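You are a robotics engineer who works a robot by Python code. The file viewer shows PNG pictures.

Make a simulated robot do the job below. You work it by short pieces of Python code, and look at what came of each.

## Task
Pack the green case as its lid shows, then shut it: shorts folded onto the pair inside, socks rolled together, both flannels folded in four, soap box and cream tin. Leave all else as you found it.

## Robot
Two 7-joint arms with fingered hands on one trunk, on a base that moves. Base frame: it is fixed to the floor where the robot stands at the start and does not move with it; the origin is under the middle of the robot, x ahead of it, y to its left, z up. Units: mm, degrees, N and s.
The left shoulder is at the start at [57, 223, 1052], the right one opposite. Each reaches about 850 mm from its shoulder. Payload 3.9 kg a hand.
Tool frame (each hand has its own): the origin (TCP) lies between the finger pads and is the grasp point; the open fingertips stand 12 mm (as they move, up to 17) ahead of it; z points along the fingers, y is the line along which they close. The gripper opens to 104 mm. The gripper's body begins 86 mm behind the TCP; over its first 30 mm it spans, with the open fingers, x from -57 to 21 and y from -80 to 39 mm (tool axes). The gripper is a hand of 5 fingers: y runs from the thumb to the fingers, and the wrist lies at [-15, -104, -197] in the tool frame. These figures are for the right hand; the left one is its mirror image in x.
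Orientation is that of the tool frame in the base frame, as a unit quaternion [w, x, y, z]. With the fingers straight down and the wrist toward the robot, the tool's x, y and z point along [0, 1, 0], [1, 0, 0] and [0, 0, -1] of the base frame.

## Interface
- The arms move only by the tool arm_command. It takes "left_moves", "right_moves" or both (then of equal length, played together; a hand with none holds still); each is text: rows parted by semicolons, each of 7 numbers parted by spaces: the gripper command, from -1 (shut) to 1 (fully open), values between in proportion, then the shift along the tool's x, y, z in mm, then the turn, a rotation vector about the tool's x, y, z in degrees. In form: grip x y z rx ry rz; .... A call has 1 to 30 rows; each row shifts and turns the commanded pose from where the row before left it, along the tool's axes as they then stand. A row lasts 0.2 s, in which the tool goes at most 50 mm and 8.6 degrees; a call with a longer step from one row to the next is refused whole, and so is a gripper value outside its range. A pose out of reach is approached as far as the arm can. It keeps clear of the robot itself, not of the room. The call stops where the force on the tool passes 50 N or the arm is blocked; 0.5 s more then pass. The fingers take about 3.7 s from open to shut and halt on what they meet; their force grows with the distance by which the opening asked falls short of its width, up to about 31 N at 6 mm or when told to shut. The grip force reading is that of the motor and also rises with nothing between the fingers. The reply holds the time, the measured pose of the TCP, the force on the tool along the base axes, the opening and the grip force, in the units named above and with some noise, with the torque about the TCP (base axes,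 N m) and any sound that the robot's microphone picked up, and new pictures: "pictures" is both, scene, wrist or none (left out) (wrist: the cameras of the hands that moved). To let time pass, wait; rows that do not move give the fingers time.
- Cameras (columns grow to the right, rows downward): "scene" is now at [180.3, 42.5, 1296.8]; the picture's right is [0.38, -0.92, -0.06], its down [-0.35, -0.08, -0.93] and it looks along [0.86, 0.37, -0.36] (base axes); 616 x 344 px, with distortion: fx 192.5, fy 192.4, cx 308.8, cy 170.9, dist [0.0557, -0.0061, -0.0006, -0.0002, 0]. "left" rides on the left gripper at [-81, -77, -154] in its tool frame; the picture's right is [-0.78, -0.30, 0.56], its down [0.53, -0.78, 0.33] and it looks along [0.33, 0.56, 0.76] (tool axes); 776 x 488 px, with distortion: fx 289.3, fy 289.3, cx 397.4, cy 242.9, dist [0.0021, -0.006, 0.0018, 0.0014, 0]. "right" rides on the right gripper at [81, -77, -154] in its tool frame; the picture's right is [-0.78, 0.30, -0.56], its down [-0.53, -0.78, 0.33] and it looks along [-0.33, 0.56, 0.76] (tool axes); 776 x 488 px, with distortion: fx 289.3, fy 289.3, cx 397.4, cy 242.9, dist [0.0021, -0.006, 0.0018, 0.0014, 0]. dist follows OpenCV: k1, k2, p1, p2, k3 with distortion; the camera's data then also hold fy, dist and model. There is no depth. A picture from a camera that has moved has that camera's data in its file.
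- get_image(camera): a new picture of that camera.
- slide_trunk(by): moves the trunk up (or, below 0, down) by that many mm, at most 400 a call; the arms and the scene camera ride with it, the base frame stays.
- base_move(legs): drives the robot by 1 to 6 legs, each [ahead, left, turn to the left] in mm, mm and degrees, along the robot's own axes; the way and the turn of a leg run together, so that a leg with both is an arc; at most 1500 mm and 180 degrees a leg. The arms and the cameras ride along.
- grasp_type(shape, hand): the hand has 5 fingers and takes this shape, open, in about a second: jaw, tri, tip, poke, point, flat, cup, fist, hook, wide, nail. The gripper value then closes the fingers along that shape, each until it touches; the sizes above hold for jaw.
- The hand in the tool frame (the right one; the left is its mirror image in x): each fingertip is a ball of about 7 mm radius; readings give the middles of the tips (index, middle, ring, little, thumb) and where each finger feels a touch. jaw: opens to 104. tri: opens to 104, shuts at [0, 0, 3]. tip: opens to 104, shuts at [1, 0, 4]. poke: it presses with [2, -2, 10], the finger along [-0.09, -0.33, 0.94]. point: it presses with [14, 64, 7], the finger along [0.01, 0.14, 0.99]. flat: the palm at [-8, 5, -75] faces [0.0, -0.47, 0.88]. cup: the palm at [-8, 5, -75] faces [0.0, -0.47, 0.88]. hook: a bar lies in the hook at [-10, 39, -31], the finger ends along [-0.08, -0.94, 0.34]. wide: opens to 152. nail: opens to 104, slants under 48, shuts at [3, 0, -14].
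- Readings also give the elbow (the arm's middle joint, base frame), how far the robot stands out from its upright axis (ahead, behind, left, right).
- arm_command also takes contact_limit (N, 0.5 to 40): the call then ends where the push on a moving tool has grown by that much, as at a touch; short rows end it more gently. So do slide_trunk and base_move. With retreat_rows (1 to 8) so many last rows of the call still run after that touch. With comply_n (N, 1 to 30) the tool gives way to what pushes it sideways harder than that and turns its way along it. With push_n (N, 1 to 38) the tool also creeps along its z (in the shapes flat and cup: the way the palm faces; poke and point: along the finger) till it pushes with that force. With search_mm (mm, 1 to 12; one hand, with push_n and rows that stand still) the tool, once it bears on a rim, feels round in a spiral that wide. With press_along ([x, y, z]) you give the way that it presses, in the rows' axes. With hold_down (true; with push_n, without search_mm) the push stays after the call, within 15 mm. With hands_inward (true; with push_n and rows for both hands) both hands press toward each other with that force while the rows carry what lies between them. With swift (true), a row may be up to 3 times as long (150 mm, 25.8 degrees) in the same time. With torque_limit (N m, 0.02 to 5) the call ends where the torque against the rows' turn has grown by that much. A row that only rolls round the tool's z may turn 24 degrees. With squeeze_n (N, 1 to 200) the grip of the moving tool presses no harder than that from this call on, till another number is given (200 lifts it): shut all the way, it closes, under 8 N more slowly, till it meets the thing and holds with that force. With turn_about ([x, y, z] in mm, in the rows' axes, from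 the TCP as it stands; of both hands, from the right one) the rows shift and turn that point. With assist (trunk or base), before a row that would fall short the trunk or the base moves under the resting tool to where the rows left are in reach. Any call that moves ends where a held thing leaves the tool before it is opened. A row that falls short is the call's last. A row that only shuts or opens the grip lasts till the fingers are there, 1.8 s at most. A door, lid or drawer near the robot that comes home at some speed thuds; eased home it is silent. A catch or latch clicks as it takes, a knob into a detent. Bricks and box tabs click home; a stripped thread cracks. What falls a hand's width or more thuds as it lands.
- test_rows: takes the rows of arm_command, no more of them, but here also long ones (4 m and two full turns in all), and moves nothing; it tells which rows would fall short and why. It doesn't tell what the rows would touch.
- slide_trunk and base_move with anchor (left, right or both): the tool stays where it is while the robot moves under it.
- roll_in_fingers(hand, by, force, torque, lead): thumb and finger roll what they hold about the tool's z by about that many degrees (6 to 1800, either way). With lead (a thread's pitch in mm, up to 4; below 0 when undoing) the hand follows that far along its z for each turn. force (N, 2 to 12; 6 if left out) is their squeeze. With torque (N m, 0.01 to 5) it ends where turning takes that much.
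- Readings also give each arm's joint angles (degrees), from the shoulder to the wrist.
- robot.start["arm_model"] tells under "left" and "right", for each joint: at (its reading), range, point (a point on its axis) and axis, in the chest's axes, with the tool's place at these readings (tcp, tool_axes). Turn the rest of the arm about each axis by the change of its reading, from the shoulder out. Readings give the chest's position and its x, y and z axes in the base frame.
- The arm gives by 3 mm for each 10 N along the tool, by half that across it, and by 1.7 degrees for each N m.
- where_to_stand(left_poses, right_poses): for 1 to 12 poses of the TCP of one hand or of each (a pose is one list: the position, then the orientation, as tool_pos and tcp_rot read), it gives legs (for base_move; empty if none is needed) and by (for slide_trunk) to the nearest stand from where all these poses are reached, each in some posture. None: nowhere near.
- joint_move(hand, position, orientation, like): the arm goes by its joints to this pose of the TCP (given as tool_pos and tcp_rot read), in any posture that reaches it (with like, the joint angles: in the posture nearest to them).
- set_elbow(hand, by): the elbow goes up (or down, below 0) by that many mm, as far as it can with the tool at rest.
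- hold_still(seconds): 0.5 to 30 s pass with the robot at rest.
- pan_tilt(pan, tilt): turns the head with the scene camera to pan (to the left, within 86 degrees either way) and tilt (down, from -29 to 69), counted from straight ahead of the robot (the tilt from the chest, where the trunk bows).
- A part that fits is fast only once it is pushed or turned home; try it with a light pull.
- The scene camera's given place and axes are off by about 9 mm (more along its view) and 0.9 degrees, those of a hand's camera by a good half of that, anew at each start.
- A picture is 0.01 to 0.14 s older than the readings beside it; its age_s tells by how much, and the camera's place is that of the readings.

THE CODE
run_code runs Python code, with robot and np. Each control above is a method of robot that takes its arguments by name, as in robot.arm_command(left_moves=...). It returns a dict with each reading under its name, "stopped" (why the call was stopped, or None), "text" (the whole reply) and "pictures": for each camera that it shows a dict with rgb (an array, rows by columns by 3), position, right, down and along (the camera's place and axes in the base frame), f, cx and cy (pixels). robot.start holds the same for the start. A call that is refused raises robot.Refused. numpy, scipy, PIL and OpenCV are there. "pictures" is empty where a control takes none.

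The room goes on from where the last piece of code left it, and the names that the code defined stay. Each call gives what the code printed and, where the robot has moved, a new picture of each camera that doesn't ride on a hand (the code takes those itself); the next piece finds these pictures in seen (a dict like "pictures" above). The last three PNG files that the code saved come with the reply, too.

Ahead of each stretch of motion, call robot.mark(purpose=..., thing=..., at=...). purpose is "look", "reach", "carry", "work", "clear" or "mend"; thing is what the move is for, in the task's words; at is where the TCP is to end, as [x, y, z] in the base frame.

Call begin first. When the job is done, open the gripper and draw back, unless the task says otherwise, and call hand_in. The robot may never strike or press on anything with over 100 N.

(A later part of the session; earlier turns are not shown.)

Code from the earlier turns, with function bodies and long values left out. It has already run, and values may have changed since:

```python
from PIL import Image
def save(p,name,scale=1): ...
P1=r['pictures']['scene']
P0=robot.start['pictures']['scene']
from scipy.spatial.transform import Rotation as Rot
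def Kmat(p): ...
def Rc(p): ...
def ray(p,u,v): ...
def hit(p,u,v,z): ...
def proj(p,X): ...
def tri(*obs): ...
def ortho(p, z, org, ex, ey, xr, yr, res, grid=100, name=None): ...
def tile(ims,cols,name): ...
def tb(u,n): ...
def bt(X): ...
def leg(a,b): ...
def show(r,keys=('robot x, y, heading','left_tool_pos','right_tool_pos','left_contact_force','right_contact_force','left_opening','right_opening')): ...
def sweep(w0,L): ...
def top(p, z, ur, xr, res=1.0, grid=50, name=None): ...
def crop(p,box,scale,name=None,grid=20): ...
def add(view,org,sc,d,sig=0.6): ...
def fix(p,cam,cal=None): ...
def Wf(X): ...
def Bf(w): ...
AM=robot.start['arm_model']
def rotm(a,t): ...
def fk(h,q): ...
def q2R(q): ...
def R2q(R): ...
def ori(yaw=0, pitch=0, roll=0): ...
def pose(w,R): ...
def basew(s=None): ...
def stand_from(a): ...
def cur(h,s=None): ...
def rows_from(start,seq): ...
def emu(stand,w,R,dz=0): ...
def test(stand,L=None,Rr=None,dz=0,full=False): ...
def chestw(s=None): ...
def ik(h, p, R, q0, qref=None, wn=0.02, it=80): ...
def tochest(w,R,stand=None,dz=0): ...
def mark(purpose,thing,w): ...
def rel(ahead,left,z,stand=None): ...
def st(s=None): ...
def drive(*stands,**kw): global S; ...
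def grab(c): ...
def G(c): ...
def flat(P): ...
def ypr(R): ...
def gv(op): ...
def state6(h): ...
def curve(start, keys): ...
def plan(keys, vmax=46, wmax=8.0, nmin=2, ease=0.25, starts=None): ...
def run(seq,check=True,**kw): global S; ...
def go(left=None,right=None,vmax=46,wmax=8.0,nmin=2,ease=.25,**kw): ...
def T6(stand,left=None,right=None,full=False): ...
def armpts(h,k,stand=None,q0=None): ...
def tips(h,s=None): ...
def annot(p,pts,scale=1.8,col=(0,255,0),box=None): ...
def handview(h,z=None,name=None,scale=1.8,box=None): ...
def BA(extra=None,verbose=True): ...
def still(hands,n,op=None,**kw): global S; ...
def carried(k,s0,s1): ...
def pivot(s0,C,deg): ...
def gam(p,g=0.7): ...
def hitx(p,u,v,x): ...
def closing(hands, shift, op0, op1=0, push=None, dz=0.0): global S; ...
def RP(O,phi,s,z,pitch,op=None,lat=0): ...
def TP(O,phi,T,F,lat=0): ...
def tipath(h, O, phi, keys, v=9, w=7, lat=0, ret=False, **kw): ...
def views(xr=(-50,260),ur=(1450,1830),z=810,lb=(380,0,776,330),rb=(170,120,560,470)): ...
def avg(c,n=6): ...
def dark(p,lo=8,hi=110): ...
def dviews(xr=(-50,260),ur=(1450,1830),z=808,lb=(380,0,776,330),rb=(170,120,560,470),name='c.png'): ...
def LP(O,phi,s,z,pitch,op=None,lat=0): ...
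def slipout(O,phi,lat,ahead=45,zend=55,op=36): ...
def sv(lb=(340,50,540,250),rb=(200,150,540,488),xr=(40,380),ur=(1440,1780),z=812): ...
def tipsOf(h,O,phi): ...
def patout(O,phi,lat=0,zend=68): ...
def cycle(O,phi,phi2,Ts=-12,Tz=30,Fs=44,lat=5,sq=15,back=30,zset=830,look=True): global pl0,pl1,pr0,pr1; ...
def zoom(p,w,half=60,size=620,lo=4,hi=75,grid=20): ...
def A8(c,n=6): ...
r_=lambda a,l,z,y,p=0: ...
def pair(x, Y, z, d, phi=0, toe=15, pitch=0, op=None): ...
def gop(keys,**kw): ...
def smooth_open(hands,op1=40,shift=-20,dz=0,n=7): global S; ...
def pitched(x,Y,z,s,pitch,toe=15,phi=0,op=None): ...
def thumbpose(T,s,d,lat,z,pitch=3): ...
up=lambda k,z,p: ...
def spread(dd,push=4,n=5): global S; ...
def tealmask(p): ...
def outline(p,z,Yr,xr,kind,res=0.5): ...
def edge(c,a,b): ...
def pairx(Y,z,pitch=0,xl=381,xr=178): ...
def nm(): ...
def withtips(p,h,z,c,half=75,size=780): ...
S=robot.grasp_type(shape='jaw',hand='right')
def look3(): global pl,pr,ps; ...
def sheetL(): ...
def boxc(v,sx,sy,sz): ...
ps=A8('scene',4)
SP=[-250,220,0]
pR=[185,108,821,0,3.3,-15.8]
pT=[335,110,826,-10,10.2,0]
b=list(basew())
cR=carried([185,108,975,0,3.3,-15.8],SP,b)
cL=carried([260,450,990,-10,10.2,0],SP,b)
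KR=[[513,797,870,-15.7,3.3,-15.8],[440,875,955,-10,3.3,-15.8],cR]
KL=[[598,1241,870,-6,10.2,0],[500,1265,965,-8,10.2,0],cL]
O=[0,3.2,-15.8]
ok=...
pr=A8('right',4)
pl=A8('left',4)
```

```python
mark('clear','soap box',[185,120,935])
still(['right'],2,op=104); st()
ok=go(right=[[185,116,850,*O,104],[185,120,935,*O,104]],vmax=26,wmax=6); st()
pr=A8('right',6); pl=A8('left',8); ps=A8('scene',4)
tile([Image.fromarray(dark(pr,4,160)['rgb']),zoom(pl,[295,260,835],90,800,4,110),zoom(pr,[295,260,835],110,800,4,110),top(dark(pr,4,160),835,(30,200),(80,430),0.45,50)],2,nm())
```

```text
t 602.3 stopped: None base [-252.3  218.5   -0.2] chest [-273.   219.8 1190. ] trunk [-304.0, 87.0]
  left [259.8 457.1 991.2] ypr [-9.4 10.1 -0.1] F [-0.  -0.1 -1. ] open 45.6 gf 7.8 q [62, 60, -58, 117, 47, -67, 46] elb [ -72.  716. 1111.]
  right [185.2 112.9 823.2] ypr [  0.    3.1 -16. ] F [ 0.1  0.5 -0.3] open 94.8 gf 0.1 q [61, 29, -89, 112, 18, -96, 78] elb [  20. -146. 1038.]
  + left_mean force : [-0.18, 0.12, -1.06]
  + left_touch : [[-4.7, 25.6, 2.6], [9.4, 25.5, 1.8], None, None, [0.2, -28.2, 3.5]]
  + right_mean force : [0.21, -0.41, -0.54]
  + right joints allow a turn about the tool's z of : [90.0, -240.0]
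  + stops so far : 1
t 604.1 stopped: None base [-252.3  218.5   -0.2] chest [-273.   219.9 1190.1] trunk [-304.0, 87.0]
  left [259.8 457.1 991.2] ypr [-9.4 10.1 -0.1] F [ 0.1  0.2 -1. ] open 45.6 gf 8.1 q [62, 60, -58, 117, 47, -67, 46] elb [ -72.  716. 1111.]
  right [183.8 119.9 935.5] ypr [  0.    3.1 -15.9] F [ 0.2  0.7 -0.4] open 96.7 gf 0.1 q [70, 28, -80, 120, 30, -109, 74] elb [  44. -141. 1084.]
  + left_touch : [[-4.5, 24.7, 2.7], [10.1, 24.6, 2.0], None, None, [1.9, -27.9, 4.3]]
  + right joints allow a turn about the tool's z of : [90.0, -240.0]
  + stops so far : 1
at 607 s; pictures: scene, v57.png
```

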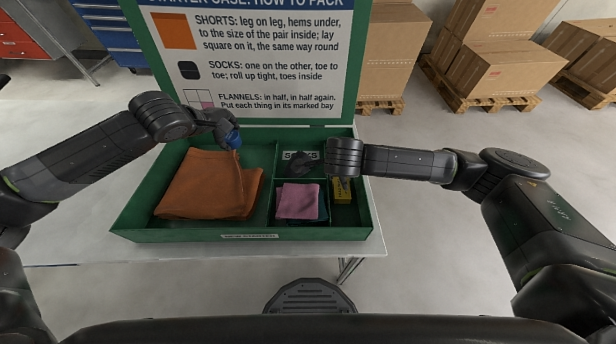

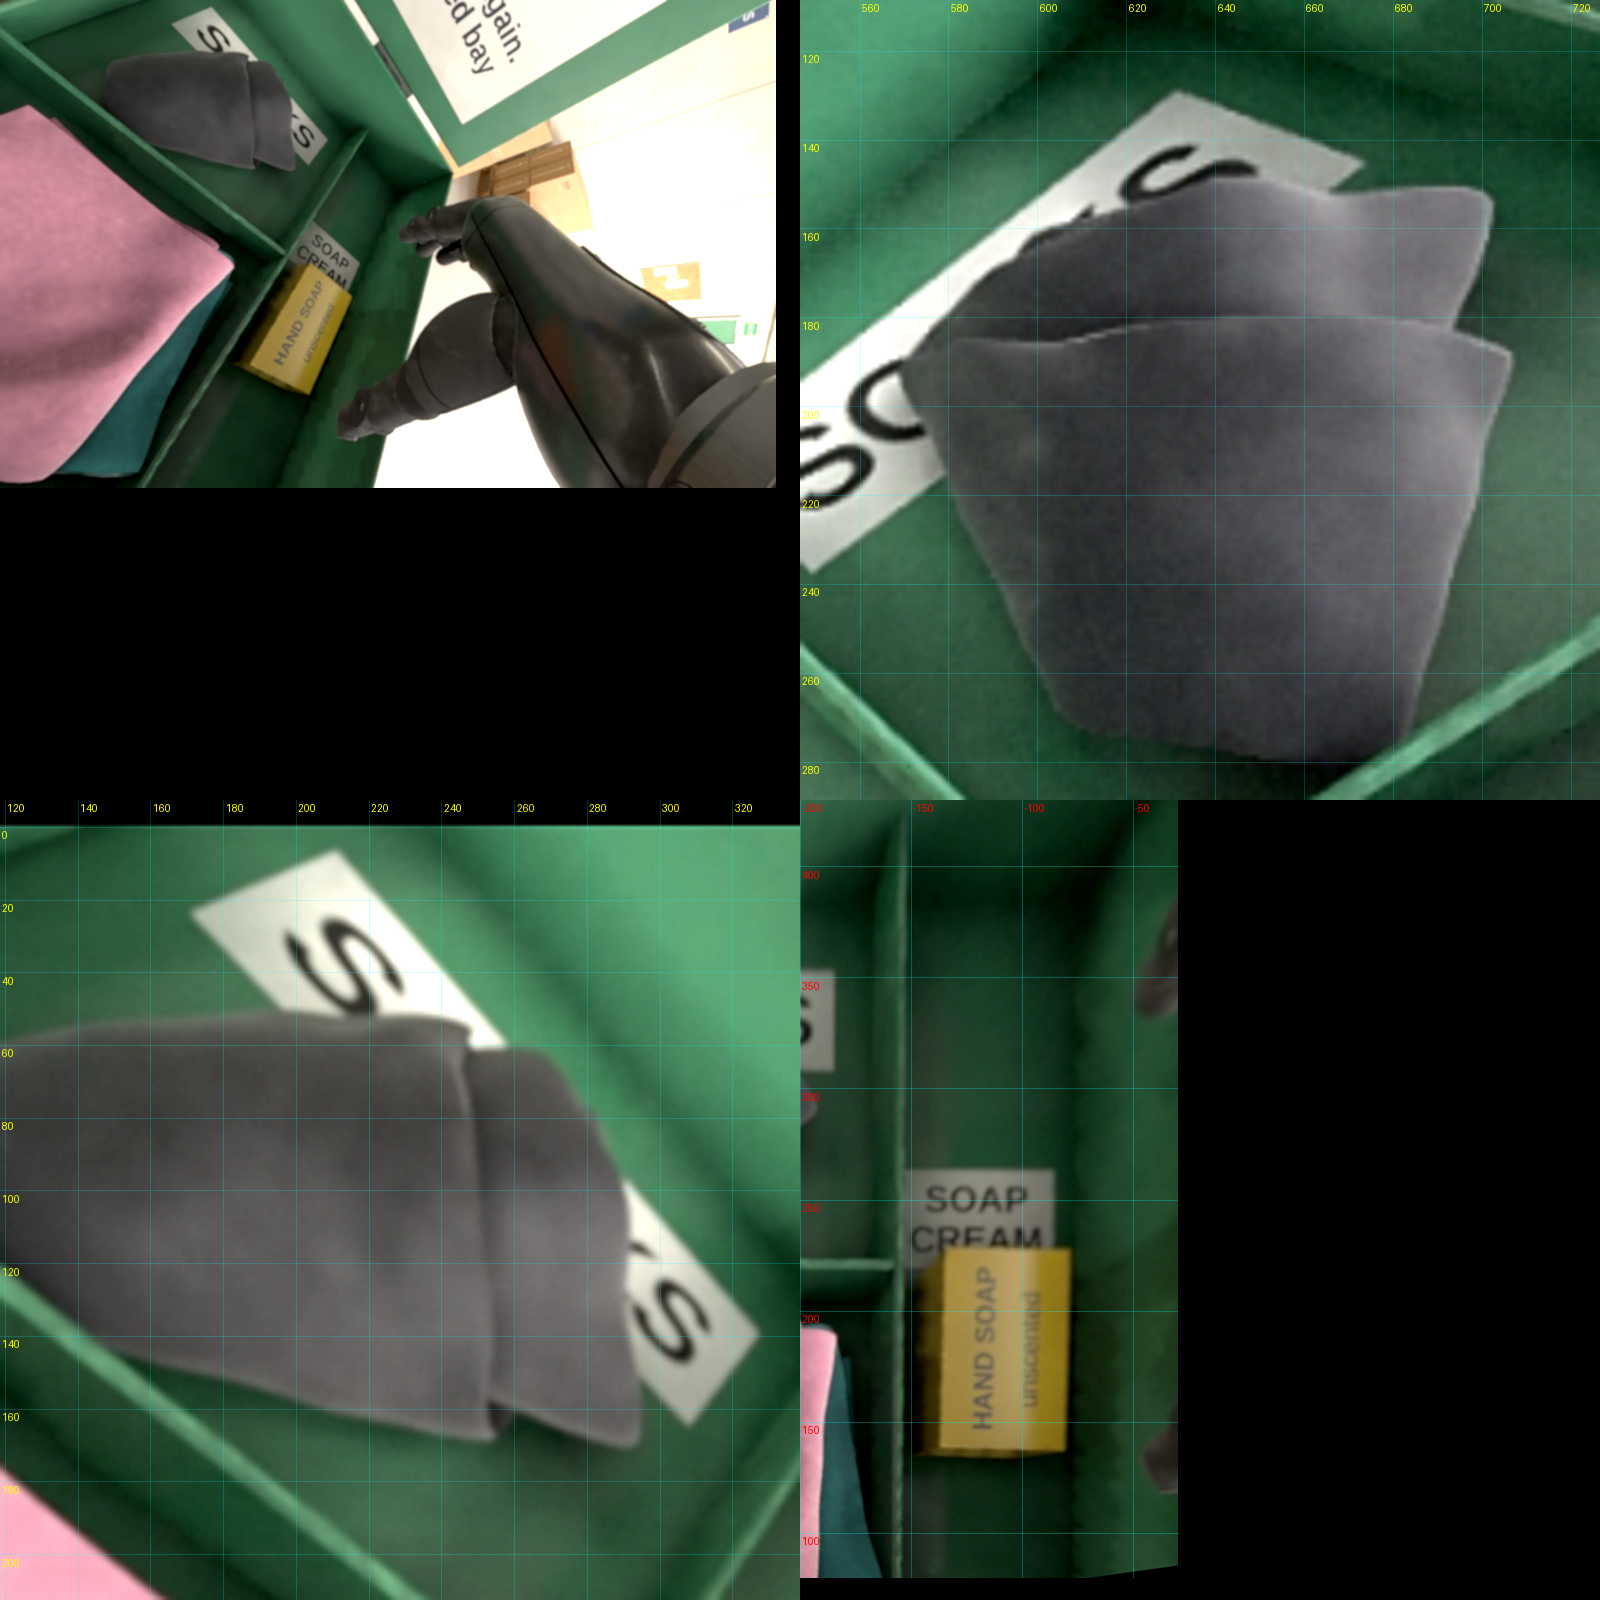

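```python
pics={k:v for k,v in globals().items() if isinstance(v,dict) and 'rgb' in v and 'position' in v}
for k,v in robot.start['pictures'].items(): pics['start_'+k]=v
H=np.array([560,390,1260.])
out=[]
for k,p in pics.items():
    try:
        c=Wf(np.array(p['position'])); d=Bf(H)-np.array(p['position']); 
        if d@np.array(p['along'])<=0: continue
        u,v=proj(p,Bf(H))[0]; h_,w_=p['rgb'].shape[:2]
        if 0<=u<w_ and 0<=v<h_: out.append(k); print(k,c.round(),round(u),round(v))
    except Exception as e: print(k,e)
print(len(pics))
```

```text
P1 [1144.  211. 1280.] 54 37
P0 [1082.  127. 1297.] 387 106
P4 [-312.  461. 1267.] 369 20
q [  29.  696. 1106.] 13 109
P5 [-381.  459. 1421.] 356 101
q2 [  29.  696. 1106.] 13 109
start_scene [1082.  127. 1297.] 387 106
36
at 607 s; pictures: none, as the robot has not moved
```

```python
tile([Image.fromarray(P0['rgb']).resize((924,516)),Image.fromarray(P1['rgb']).resize((924,516)),crop(P0,(330,70,450,150),7.5,grid=10),crop(P1,(0,0,120,80),7.5,grid=10)],2,nm())
```

```text
at 607 s; pictures: v58.png
```

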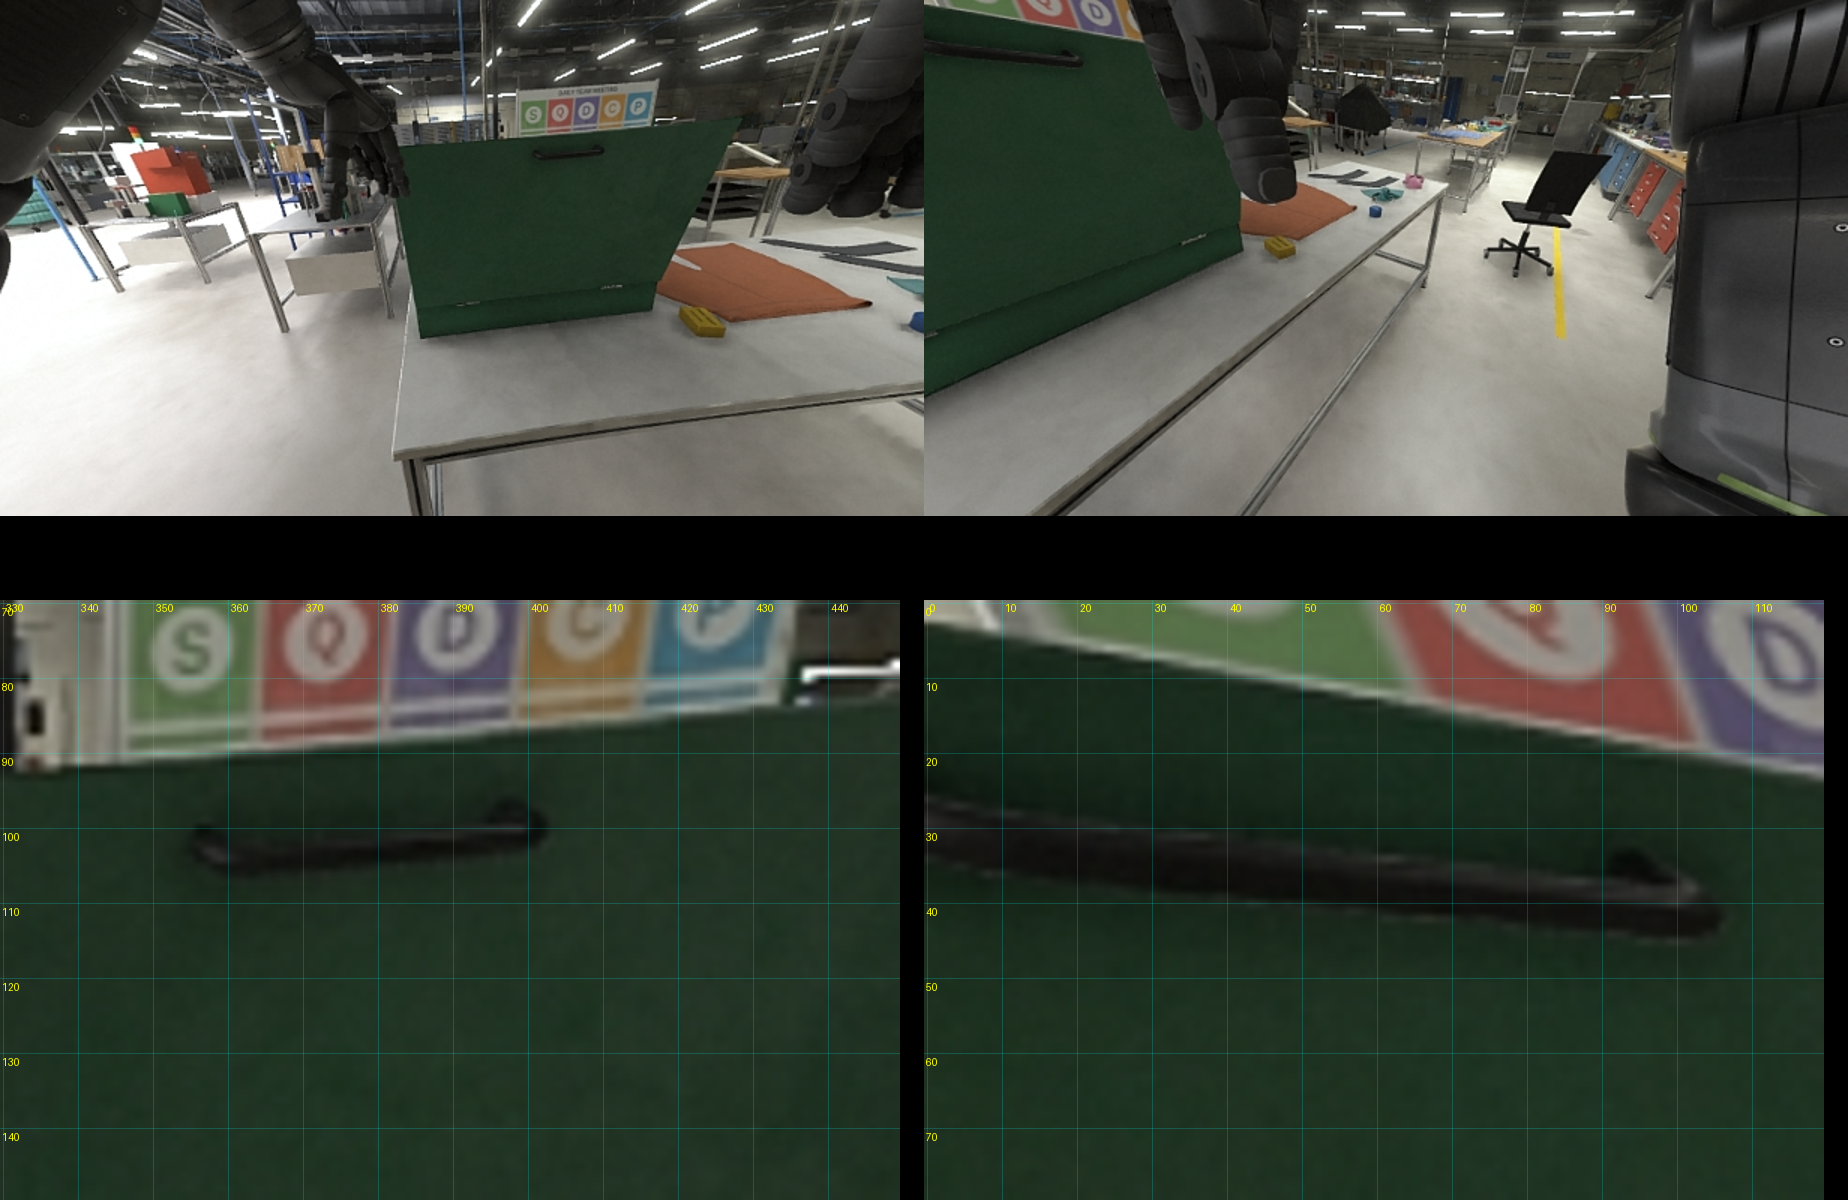

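```python
def rayW(p,u,v):
    o=Wf(np.array(p['position'])); return o,Wf(np.array(p['position'])+ray(p,u,v)*100)-o
th=np.radians(104.4); eL=np.array([-np.cos(th),0,np.sin(th)]); nL=np.array([np.sin(th),0,np.cos(th)]); H0=np.array([428,0,900.])
def onlid(p,u,v,off):
    o,d=rayW(p,u,v); t=(off-(o-H0)@nL)/(d@nL); X=o+t*d; return np.round([(X-H0)@eL,X[1]],0)
for off in (0,5,10):
    print(off,'feet',onlid(P0,356.5,100.5,off),onlid(P0,396.5,97.5,off),onlid(P1,94,35,off),'top',onlid(P0,380,88,off),onlid(P1,60,12,off),'corners',onlid(P0,267,98,off),onlid(P0,494,78,off))
for off in (25,30,35,40,45,50):
    print(off,'bar',onlid(P0,362,104,off),onlid(P0,400,100.5,off),onlid(P1,102,41.5,off))
print('bar dia',8.5/289*np.linalg.norm(Wf(np.array(P1['position']))-[560,390,1260]), P1['f'])
```

```text
0 feet [390. 320.] [389. 434.] [382. 459.] top [417. 381.] [411. 422.] corners [412.  77.] [417. 698.]
5 feet [391. 318.] [390. 431.] [384. 457.] top [419. 379.] [413. 420.] corners [413.  78.] [418. 693.]
10 feet [393. 316.] [392. 428.] [385. 455.] top [420. 376.] [414. 418.] corners [415.  78.] [419. 687.]
25 bar [387. 327.] [388. 432.] [380. 458.]
30 bar [388. 325.] [389. 429.] [381. 455.]
35 bar [390. 323.] [391. 426.] [382. 453.]
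40 bar [392. 321.] [392. 423.] [384. 451.]
45 bar [393. 319.] [394. 420.] [385. 449.]
50 bar [395. 317.] [395. 417.] [387. 447.]
bar dia 17.96066458698909 192.5
at 607 s; pictures: none, as the robot has not moved
```

```python
print(AM['left']['range'],AM['right']['range'])
def lidax(t):
    t=np.radians(t); return np.array([-np.cos(t),0,np.sin(t)]),np.array([np.sin(t),0,np.cos(t)])
def edgepose(t,r,tilt=0,lean=0,inY=20,H=(428,900),Y0=52):
    e,n=lidax(t); R=np.column_stack([e,n,[0,1,0]])
    R=R@Rot.from_euler('YX',[-lean,-tilt],degrees=True).as_matrix()   # lean: fingers toward the hinge; tilt: fingers toward the outer normal
    return np.array([H[0],Y0+inY,H[1]])+r*e,R
def solve(h,w,R,stand=None,dz=0,q0=None):
    p,Rc=tochest(w,R,stand if stand is not None else basew(),dz); q0=S[h+'_joint angles'] if q0 is None else q0
    q,e,pts=ik(h,p,Rc,q0,q0); rg=np.array(AM[h]['range']); m=np.minimum(q-rg[:,0],rg[:,1]-q)
    return q,e,m.min()
print('handle closed, left')
for pitch in (0,-20,-35):
    for roll in (-30,0,30):
        q,e,m=solve('left',[40,391,940],ori(0,pitch,roll)); print(pitch,roll,q.round(),round(e,1),round(m))
print('handle closed, right')
for pitch in (0,-20,-35):
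    for roll in (0,20,40):
        q,e,m=solve('right',[40,370,940],ori(0,pitch,roll)); print(pitch,roll,q.round(),round(e,1),round(m))
print('edge')
for r in (200,280):
  for tilt,lean in ((15,0),(15,25)):
    q0=None
    for t in (104,80,60,40,20):
        w,R=edgepose(t,r,tilt,lean); q,e,m=solve('right',w,R,q0=q0); q0=q; print(r,tilt,lean,t,q.round(),round(e,1),round(m))
```

```text
[[-66.0, 170.0], [-23.0, 147.0], [-147.0, 147.0], [2.0, 144.0], [-164.0, 164.0], [-115.0, 115.0], [-172.0, 172.0]] [[-66.0, 170.0], [-23.0, 147.0], [-147.0, 147.0], [2.0, 144.0], [-164.0, 164.0], [-115.0, 115.0], [-172.0, 172.0]]
handle closed, left
0 -30 [ 45.  87. -70. 143.  31. -43.  94.] 77.8 1
0 0 [  51.   57.  -66.  143.   33. -102.   82.] 81.6 1
0 30 [  96.   25. -113.  143.   54. -114.  109.] 14.4 1
-20 -30 [ 51.  78. -62. 141.  69. -58.  78.] 0.0 3
-20 0 [  63.   54.  -65.  141.   63. -100.   79.] 0.0 3
-20 30 [  86.   33.  -96.  135.   66. -114.   85.] 3.6 1
-35 -30 [ 54.  71. -60. 132.  85. -70.  74.] 0.0 12
-35 0 [  66.   51.  -67.  130.   78. -102.   74.] 0.0 13
-35 30 [  83.   34.  -89.  126.   76. -114.   73.] 1.9 1
handle closed, right
0 0 [  71.  -12.  -88.  109.   37. -114.  106.] 14.2 1
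0 20 [  55.   -2.  -81.  121.   17. -109.  103.] 0.0 6
0 40 [ 45.   9. -79. 129.   6. -89. 108.] 0.0 15
-20 0 [  66.  -10.  -76.  100.   49. -114.   96.] 2.7 1
-20 20 [  55.   -2.  -69.  114.   38. -106.  101.] 0.0 9
-20 40 [ 45.   8. -68. 123.  29. -91. 108.] 0.0 21
-35 0 [  64.  -11.  -69.   91.   58. -114.   89.] 0.9 1
-35 20 [  55.   -2.  -64.  105.   53. -105.   99.] 0.0 10
-35 40 [ 45.   7. -61. 117.  45. -92. 108.] 0.0 23
edge
200 15 0 104 [ 58.  19. -18.  58.  78. -46.  51.] 0.0 42
200 15 0 80 [ 37.  18.  -6.  81.  89. -38.  25.] 0.0 41
200 15 0 60 [ 26.   6.   9.  85. 106. -48. -13.] 0.0 29
200 15 0 40 [ 22.  -1.  19.  77. 120. -69. -45.] 0.0 22
200 15 0 20 [ 27.  -1.  23.  55. 127. -95. -71.] 0.0 20
200 15 25 104 [ 69.  22. -31.  53.  72. -55.  46.] 0.0 45
200 15 25 80 [ 45.  31. -22.  89.  66. -37.  45.] 0.0 54
200 15 25 60 [ 26.  31. -15. 100.  85. -19.  10.] 0.0 44
200 15 25 40 [ 12.   5.   9.  97. 112. -44. -50.] 0.0 28
200 15 25 20 [ 13.  -3.  19.  79. 127. -72. -84.] 0.0 20
280 15 0 104 [ 69.  19. -21.  52.  77. -49.  55.] 0.0 42
280 15 0 80 [ 43.  24. -11.  89.  80. -37.  46.] 0.0 47
280 15 0 60 [ 23.  13.   5. 102.  98. -40.   6.] 0.0 36
280 15 0 40 [ 13.  -2.  17.  99. 117. -62. -32.] 0.0 21
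280 15 0 20 [ 12.  -5.  23.  81. 129. -89. -61.] 0.0 18
280 15 25 104 [ 82.  18. -31.  41.  72. -60.  43.] 0.0 39
280 15 25 80 [ 51.  32. -20.  94.  61. -47.  54.] 0.0 50
280 15 25 60 [ 27.  37. -13. 114.  61. -24.  43.] 0.0 30
280 15 25 40 [ 12.  50. -26. 116.  45.  20.  46.] 0.0 28
280 15 25 20 [  7.  45. -36.  99.  26.  55.  42.] 0.0 45
at 607 s; pictures: none, as the robot has not moved
```

```python
w,R=edgepose(104.4,250,12,25,inY=-60); preE=[*w,*ypr(R)]; print(np.round(preE,1))
KR=[[215,10,1005,0,0,5,44],[370,-50,1090,-5,-8,45,44],[*preE,44]]
OT=[-10,10.2,0]
KL=[[272,430,992,-9.5,10.2,0],[320,220,975,*OT],[335,108,935,*OT]]
print(T6(None,KL+[[335,106,826,*OT]],KR+[KR[-1]],True))
for k in KR: print(armpts('right',k))
for k in KL+[[335,106,826,*OT]]: print(armpts('left',k))
```

```text
[ 490.2   -8.  1142.1  -11.    -9.1   62.8]
every row is in reach
(array([ 69.,  57., -61., 121.,  55., -82.,  61.]), np.float64(0.0), array([[ -50., -268., 1124.],
       [ 111.,  -22., 1200.],
       [ 144.,  -18., 1156.]]))
(array([ 66.,  41., -28.,  69.,  78., -77.,  35.]), np.float64(0.0), array([[   3., -210., 1093.],
       [ 272., -192., 1232.],
       [ 303., -164., 1197.]]))
(array([ 85.,  21., -26.,  25.,  79., -65.,  25.]), np.float64(0.0), array([[  75., -114., 1170.],
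       [ 366., -170., 1235.],
       [ 403., -137., 1210.]]))
(array([ 64.,  54., -59., 115.,  45., -70.,  48.]), np.float64(0.0), array([[ -47.,  698., 1103.],
       [ 139.,  468., 1168.],
       [ 178.,  461., 1130.]]))
(array([ 71.,  18., -69.,  94.,  30., -79.,  58.]), np.float64(0.0), array([[  64.,  527., 1082.],
       [ 187.,  259., 1151.],
       [ 227.,  252., 1113.]]))
(array([ 70.,  -1., -74.,  72.,  24., -73.,  61.]), np.float64(0.0), array([[  73.,  419., 1076.],
       [ 202.,  147., 1111.],
       [ 242.,  140., 1073.]]))
(array([ 61.,  -3., -77.,  62.,  14., -62.,  64.]), np.float64(0.0), array([[  47.,  404., 1025.],
       [ 202.,  145., 1002.],
       [ 242.,  138.,  964.]]))
at 609 s; pictures: scene
```

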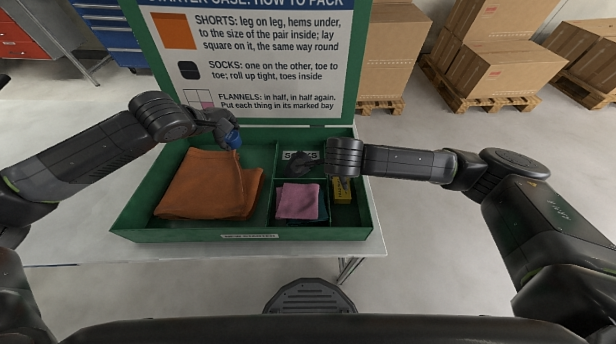

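```python
mark('carry','cream tin',[335,106,826])
ok=go(left=KL,right=KR,vmax=42,wmax=8); st()
look3()
tile([Image.fromarray(dark(pl,4,170)['rgb']),Image.fromarray(dark(pr,4,220)['rgb']),top(dark(pl,4,140),898,(20,260),(150,460),0.45,50),top(dark(pl,4,140),838,(20,260),(150,460),0.45,50)],2,nm())
```

```text
t 613.2 stopped: None base [-252.3  218.5   -0.2] chest [-271.2  216.8 1190.5] trunk [-304.0, 87.0]
  left [334.9 108.3 934.8] ypr [-9.8 10.4  0.1] F [ 0.   0.2 -1. ] open 44.8 gf 8.0 q [69, 0, -73, 74, 22, -74, 61] elb [  71.  420. 1072.]
  right [ 489.1   -8.4 1143. ] ypr [-10.9  -8.7  63.3] F [ 0.8 -0.1  1.6] open 43.2 gf 0.1 q [85, 25, -42, 30, 94, -61, 28] elb [  67. -132. 1171.]
  + left_touch : [[-4.5, 25.2, 1.7], [9.8, 24.9, 2.4], None, None, [0.3, -27.7, 4.7]]
  + left joints allow a turn about the tool's z of : [100.0, -60.0]
  + right joints allow a turn about the tool's z of : [20.0, -20.0]
  + stops so far : 1
at 613 s; pictures: scene, v59.png
```

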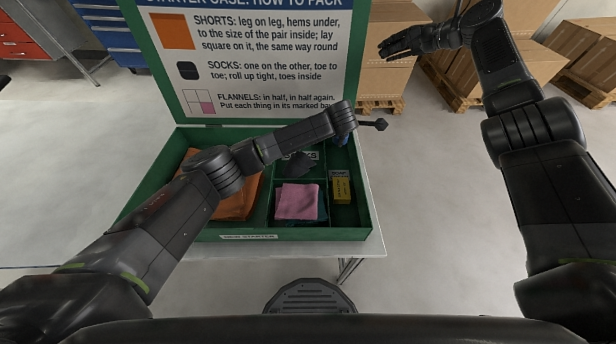

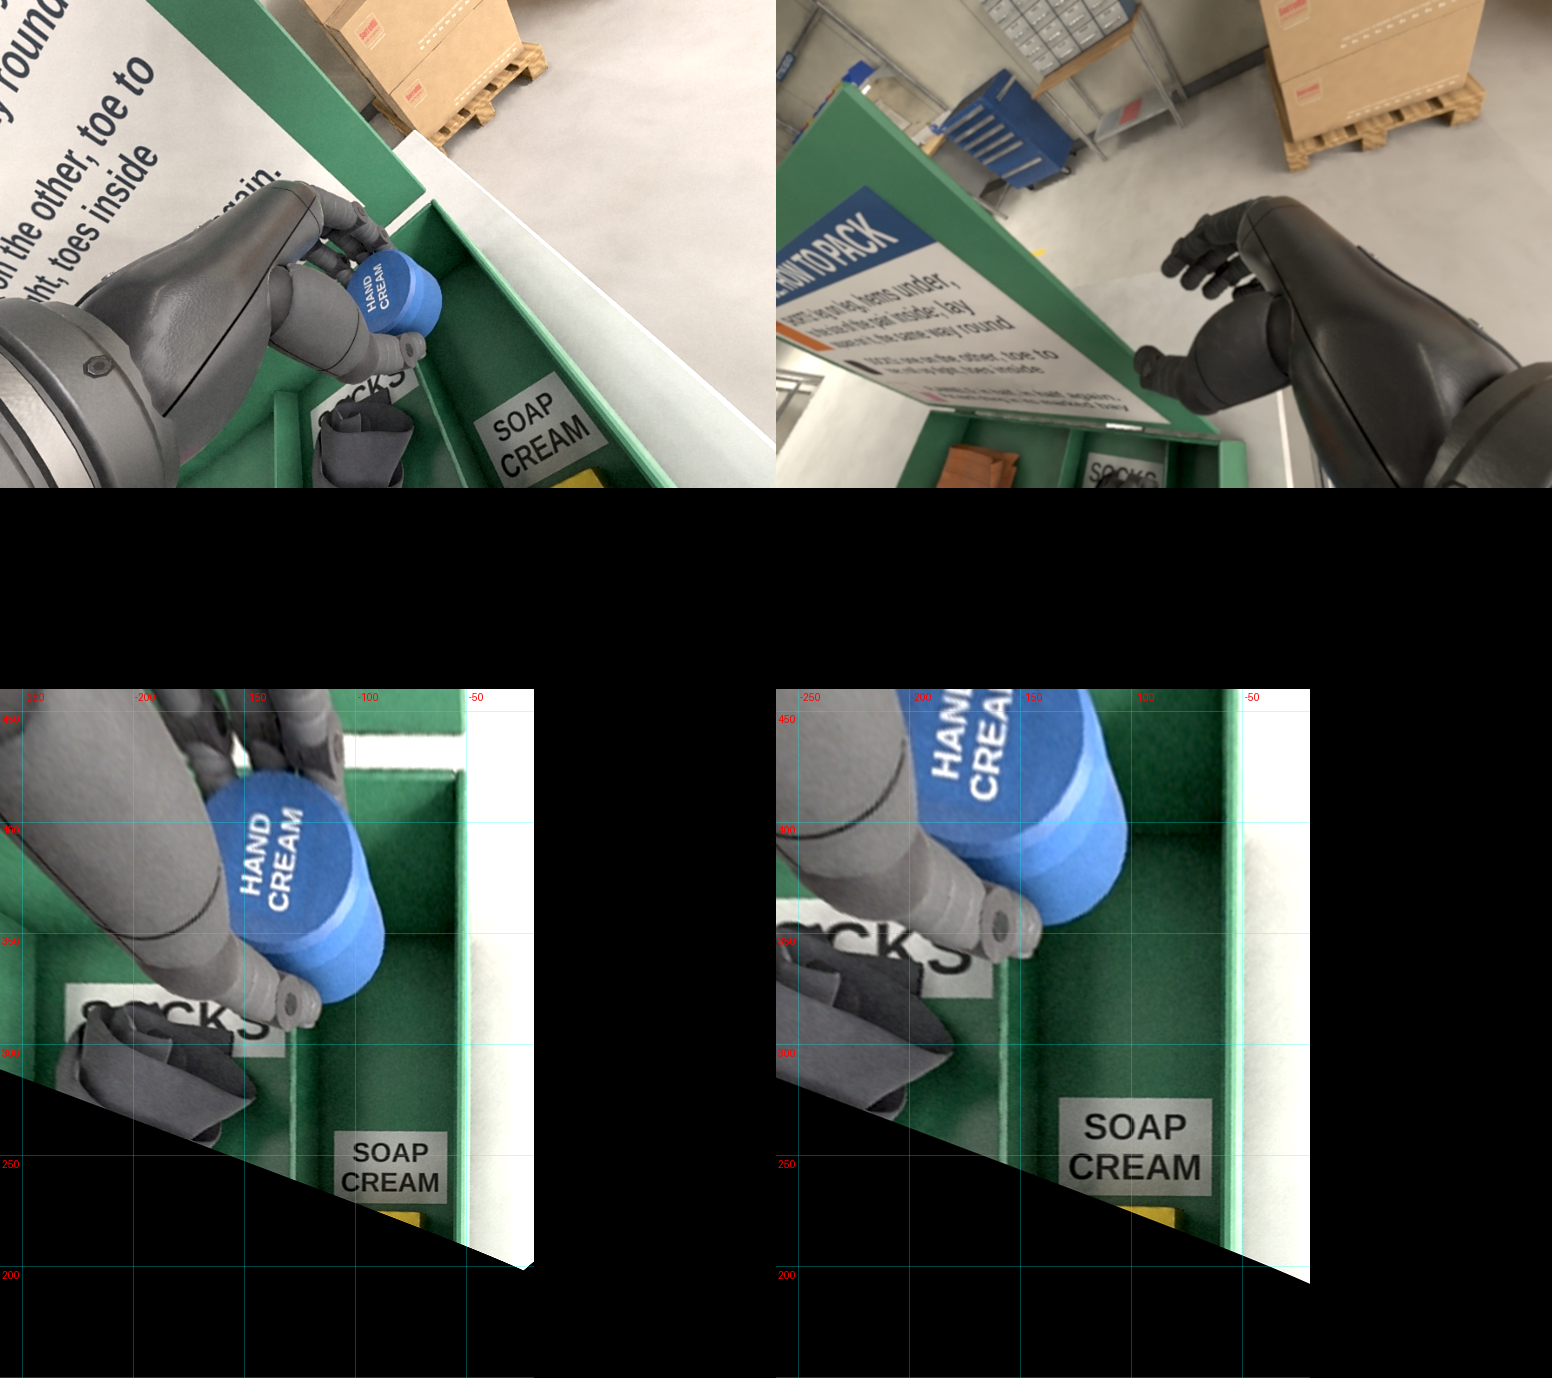

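```python
p_end=A8('left',12); im1=crop(dark(p_end,4,110),(290,370,440,488),6,grid=0)
ok=go(left=[[335,105,846,*OT]],vmax=28,wmax=6); st()
if ok:
    ok=go(left=[[335,105,822,*OT]],vmax=5,wmax=6,contact_limit=2.0); st(); print(tips('left').round())
pl=A8('left',4)
tile([im1,Image.fromarray(dark(pl,4,170)['rgb'])],2,nm())
```

```text
t 614.7 stopped: None base [-252.3  218.5   -0.2] chest [-271.1  216.7 1190.1] trunk [-304.0, 87.0]
  left [334.9 105.1 846.2] ypr [-10.3   9.9   0.2] F [-0.  -0.1 -1.3] open 45.4 gf 8.3 q [65, -2, -81, 66, 20, -64, 67] elb [  60.  414. 1047.]
  right [ 489.1   -8.8 1143.2] ypr [-10.9  -8.7  63.3] F [ 0.8 -0.1  1.8] open 43.2 gf 0.1 q [85, 25, -42, 30, 94, -61, 28] elb [  67. -133. 1171.]
  + left_touch : [[-4.6, 24.7, 2.1], [10.4, 24.0, 2.3], None, None, [1.3, -28.2, 3.9]]
  + left joints allow a turn about the tool's z of : [90.0, -40.0]
  + stops so far : 1
STOPPED stopped in row 7 (left hand): the force on the tool changed by as much as was asked; the commanded pose now lies on the row's line, as far along as the tool got
t 616.6 stopped: stopped in row 7 (left hand): the force on the tool changed by as much as was asked; the commanded pose now lies on the row's line, as far along as the tool got base [-252.3  218.5   -0.2] chest [-271.1  216.7 1189.3] trunk [-304.0, 88.0]
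  left [335.2 104.5 826.1] ypr [-9.8 10.2 -0.2] F [0.  0.2 0. ] open 45.1 gf 8.5 q [66, -2, -85, 63, 20, -61, 71] elb [  60.  410. 1047.]
  right [ 489.2   -8.4 1142.7] ypr [-10.9  -8.7  63.3] F [ 0.9 -0.   1.9] open 43.2 gf 0.1 q [85, 25, -42, 30, 94, -61, 28] elb [  67. -132. 1170.]
  + left_touch : [[-3.7, 25.4, 1.8], [9.5, 24.9, 2.3], None, None, [1.0, -27.1, 3.8]]
  + left joints allow a turn about the tool's z of : [50.0, -40.0]
  + stops so far : 1
  + stopped in row 7 (left hand) : the force on the tool changed by as much as was asked; the commanded pose now lies on the row's line, as far along as the tool got
[[363.  93. 827.]
 [365. 110. 827.]
 [362. 127. 831.]
 [366. 143. 843.]
 [303. 110. 817.]]
at 617 s; pictures: scene, v60.png
```

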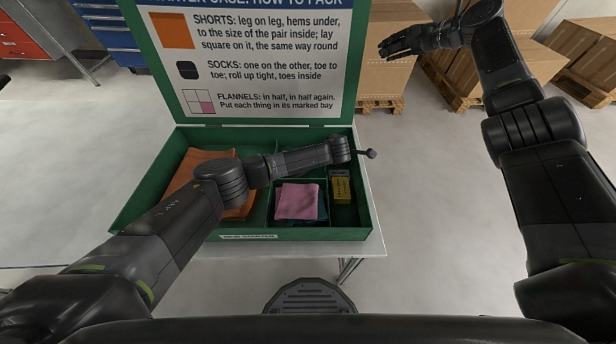

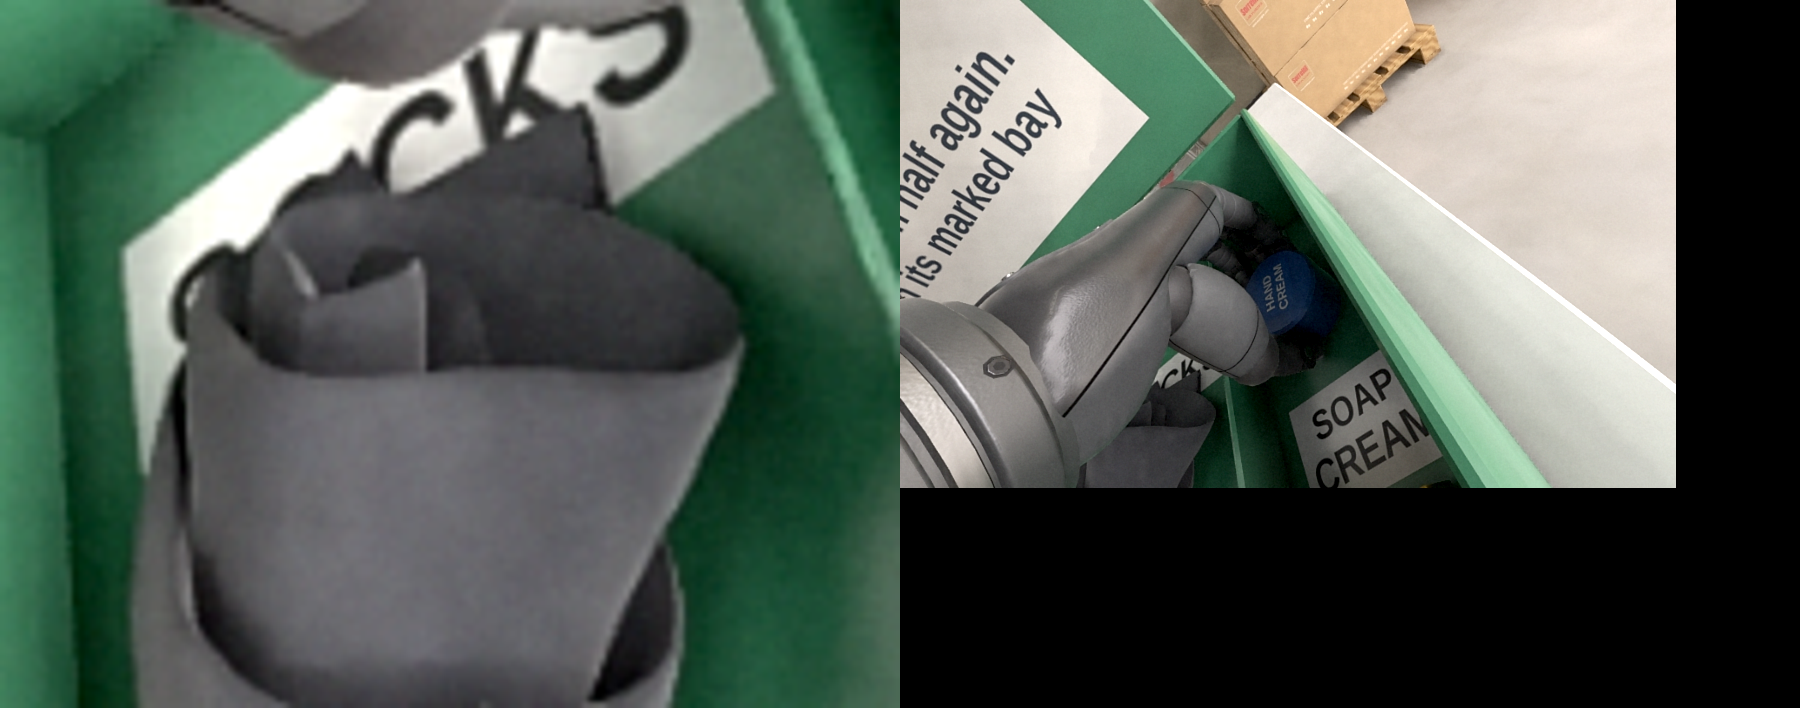

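```python
mark('clear','cream tin',[330,110,935])
still(['left'],3,op=66); st()
ok=go(left=[[334,106,860,*OT],[328,112,935,*OT]],vmax=26,wmax=6); st()
pl=A8('left',4); ps=A8('scene',4)
tile([Image.fromarray(dark(pl,4,170)['rgb']),crop(dark(ps,4,200),(240,110,400,250),5,grid=0)],2,nm())
def hpos(t,Y=391,r=388,off=35,H=(428,900)):
    e,n=lidax(t); return np.array([H[0],Y,H[1]])+r*e+off*n
for O_ in ([0,-35,-20],[0,-25,-25],[0,-15,-30]):
    K=[[200,500,1000,-10,0,0],[100,800,1080,0,-10,-25],[*(hpos(20)+[30,80,60]),*O_],[*hpos(20),*O_],[*hpos(10),*O_],[*hpos(0),*O_]]
    print(O_,T6(None,K,None,True)); q0=None
    for k in K:
        q,e,m=solve('left',k[:3],ori(*k[3:]),q0=q0); q0=q; print('  ',np.round(k[:3]),q.round(),round(e,1),round(m))
```

```text
t 618.2 stopped: None base [-252.3  218.5   -0.2] chest [-271.2  216.7 1189.3] trunk [-304.0, 88.0]
  left [334.1 104.8 825.8] ypr [-9.8 10.3 -0.2] F [ 0.3 -0.1 -0.2] open 67.2 gf 0.1 q [66, -2, -85, 64, 20, -61, 71] elb [  60.  411. 1047.]
  right [ 489.    -8.8 1142.7] ypr [-10.9  -8.7  63.3] F [ 0.7 -0.2  2. ] open 43.2 gf 0.0 q [85, 25, -42, 30, 94, -61, 28] elb [  67. -132. 1170.]
  + left_mean force : [-0.38, -0.18, -0.1]
  + right_mean force : [-0.69, -0.27, 1.91]
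  + left joints allow a turn about the tool's z of : [50.0, -40.0]
  + stops so far : 1
t 619.8 stopped: None base [-252.3  218.5   -0.2] chest [-271.2  216.8 1190.1] trunk [-304.0, 88.0]
  left [328.2 111.6 935.5] ypr [-9.8 10.3 -0.2] F [ 0.4  0.1 -0.2] open 67.2 gf 0.1 q [74, 2, -80, 76, 28, -73, 67] elb [  79.  433. 1094.]
  right [ 489.    -8.8 1142.5] ypr [-10.9  -8.7  63.3] F [ 0.9 -0.2  2.1] open 43.2 gf 0.1 q [85, 25, -42, 30, 94, -61, 28] elb [  67. -132. 1171.]
  + left joints allow a turn about the tool's z of : [100.0, -60.0]
  + stops so far : 1
[0, -35, -20] every row is in reach
   [ 200  500 1000] [ 76.  72. -70. 121.  64. -68.  42.] 0.0 23
   [ 100  800 1080] [ 84.  94. -69.  72. 116. -84. -10.] 0.0 31
   [ 105.  471. 1126.] [100.  67. -73. 109. 110. -98.  58.] 0.0 17
   [  75.  391. 1066.] [ 94.  63. -76. 123. 104. -87.  74.] 0.0 21
   [  52.  391. 1002.] [ 87.  67. -81. 130.  96. -79.  75.] 0.0 14
   [ 40. 391. 935.] [ 79.  68. -86. 132.  85. -71.  75.] 0.0 12
[0, -25, -25] every row is in reach
   [ 200  500 1000] [ 76.  72. -70. 121.  64. -68.  42.] 0.0 23
   [ 100  800 1080] [ 84.  94. -69.  72. 116. -84. -10.] 0.0 31
   [ 105.  471. 1126.] [ 96.  74. -68. 116. 107. -88.  59.] 0.0 27
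   [  75.  391. 1066.] [ 91.  70. -72. 131.  98. -79.  75.] 0.0 13
   [  52.  391. 1002.] [ 83.  74. -78. 137.  88. -70.  77.] 0.0 7
   [ 40. 391. 935.] [ 74.  75. -84. 139.  74. -62.  78.] 0.0 5
[0, -15, -30] every row is in reach
   [ 200  500 1000] [ 76.  72. -70. 121.  64. -68.  42.] 0.0 23
   [ 100  800 1080] [ 84.  94. -69.  72. 116. -84. -10.] 0.0 31
   [ 105.  471. 1126.] [ 92.  82. -65. 123. 105. -76.  57.] 0.0 21
   [  75.  391. 1066.] [ 86.  77. -69. 138.  91. -68.  76.] 0.0 6
   [  52.  391. 1002.] [ 78.  82. -76. 143.  78. -59.  79.] 7.9 1
   [ 40. 391. 935.] [ 68.  82. -84. 143.  60. -50.  82.] 9.8 1
at 620 s; pictures: scene, v61.png
```

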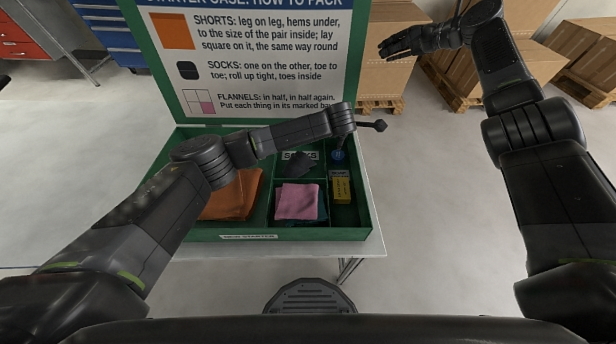

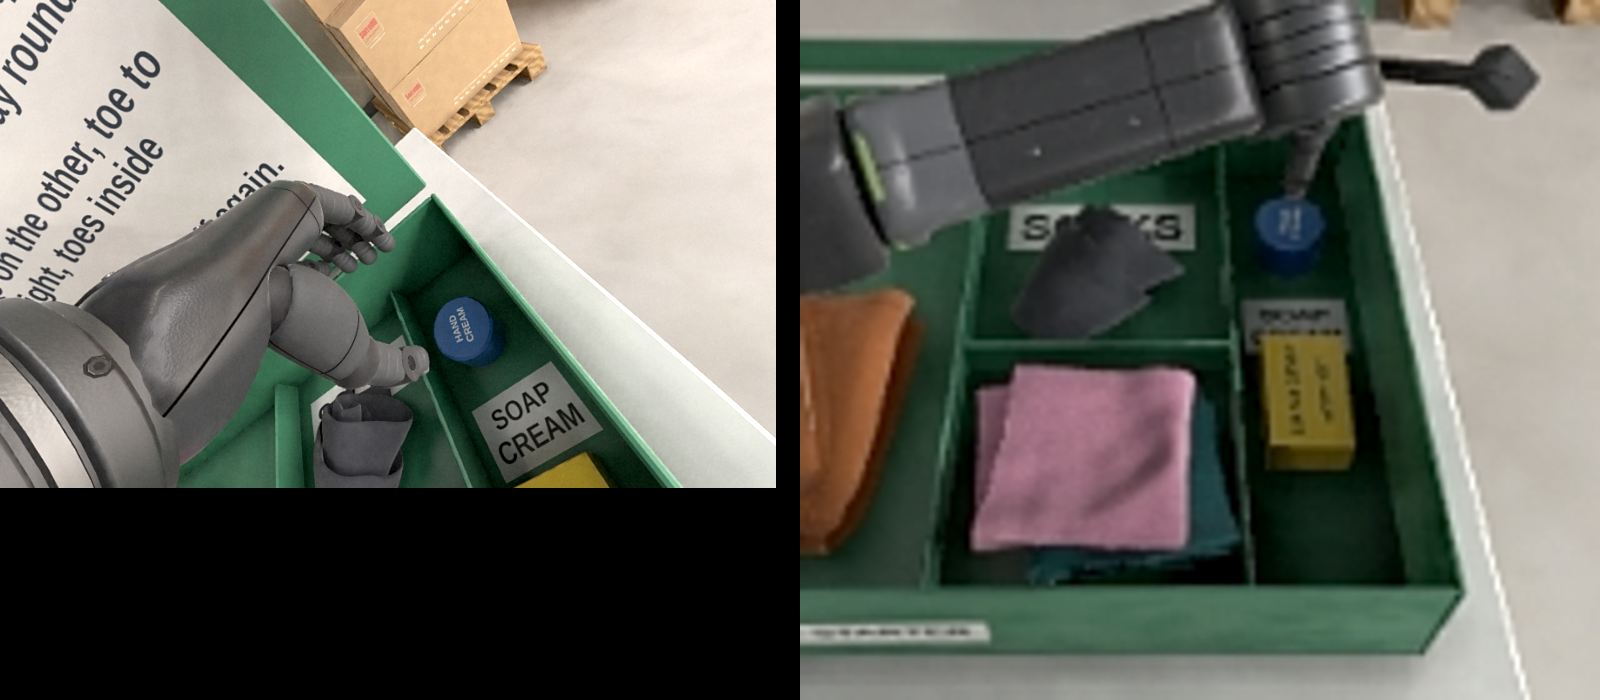

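```python
pl=A8('left',10); pr=A8('right',10); ps=A8('scene',6)
tile([crop(pr,(30,60,170,180),6,grid=10),crop(pr,(320,380,490,480),5,grid=10),crop(pl,(340,120,470,240),6,grid=10),crop(pl,(200,0,340,110),6,grid=10)],2,nm())
```

```text
at 620 s; pictures: v62.png
```

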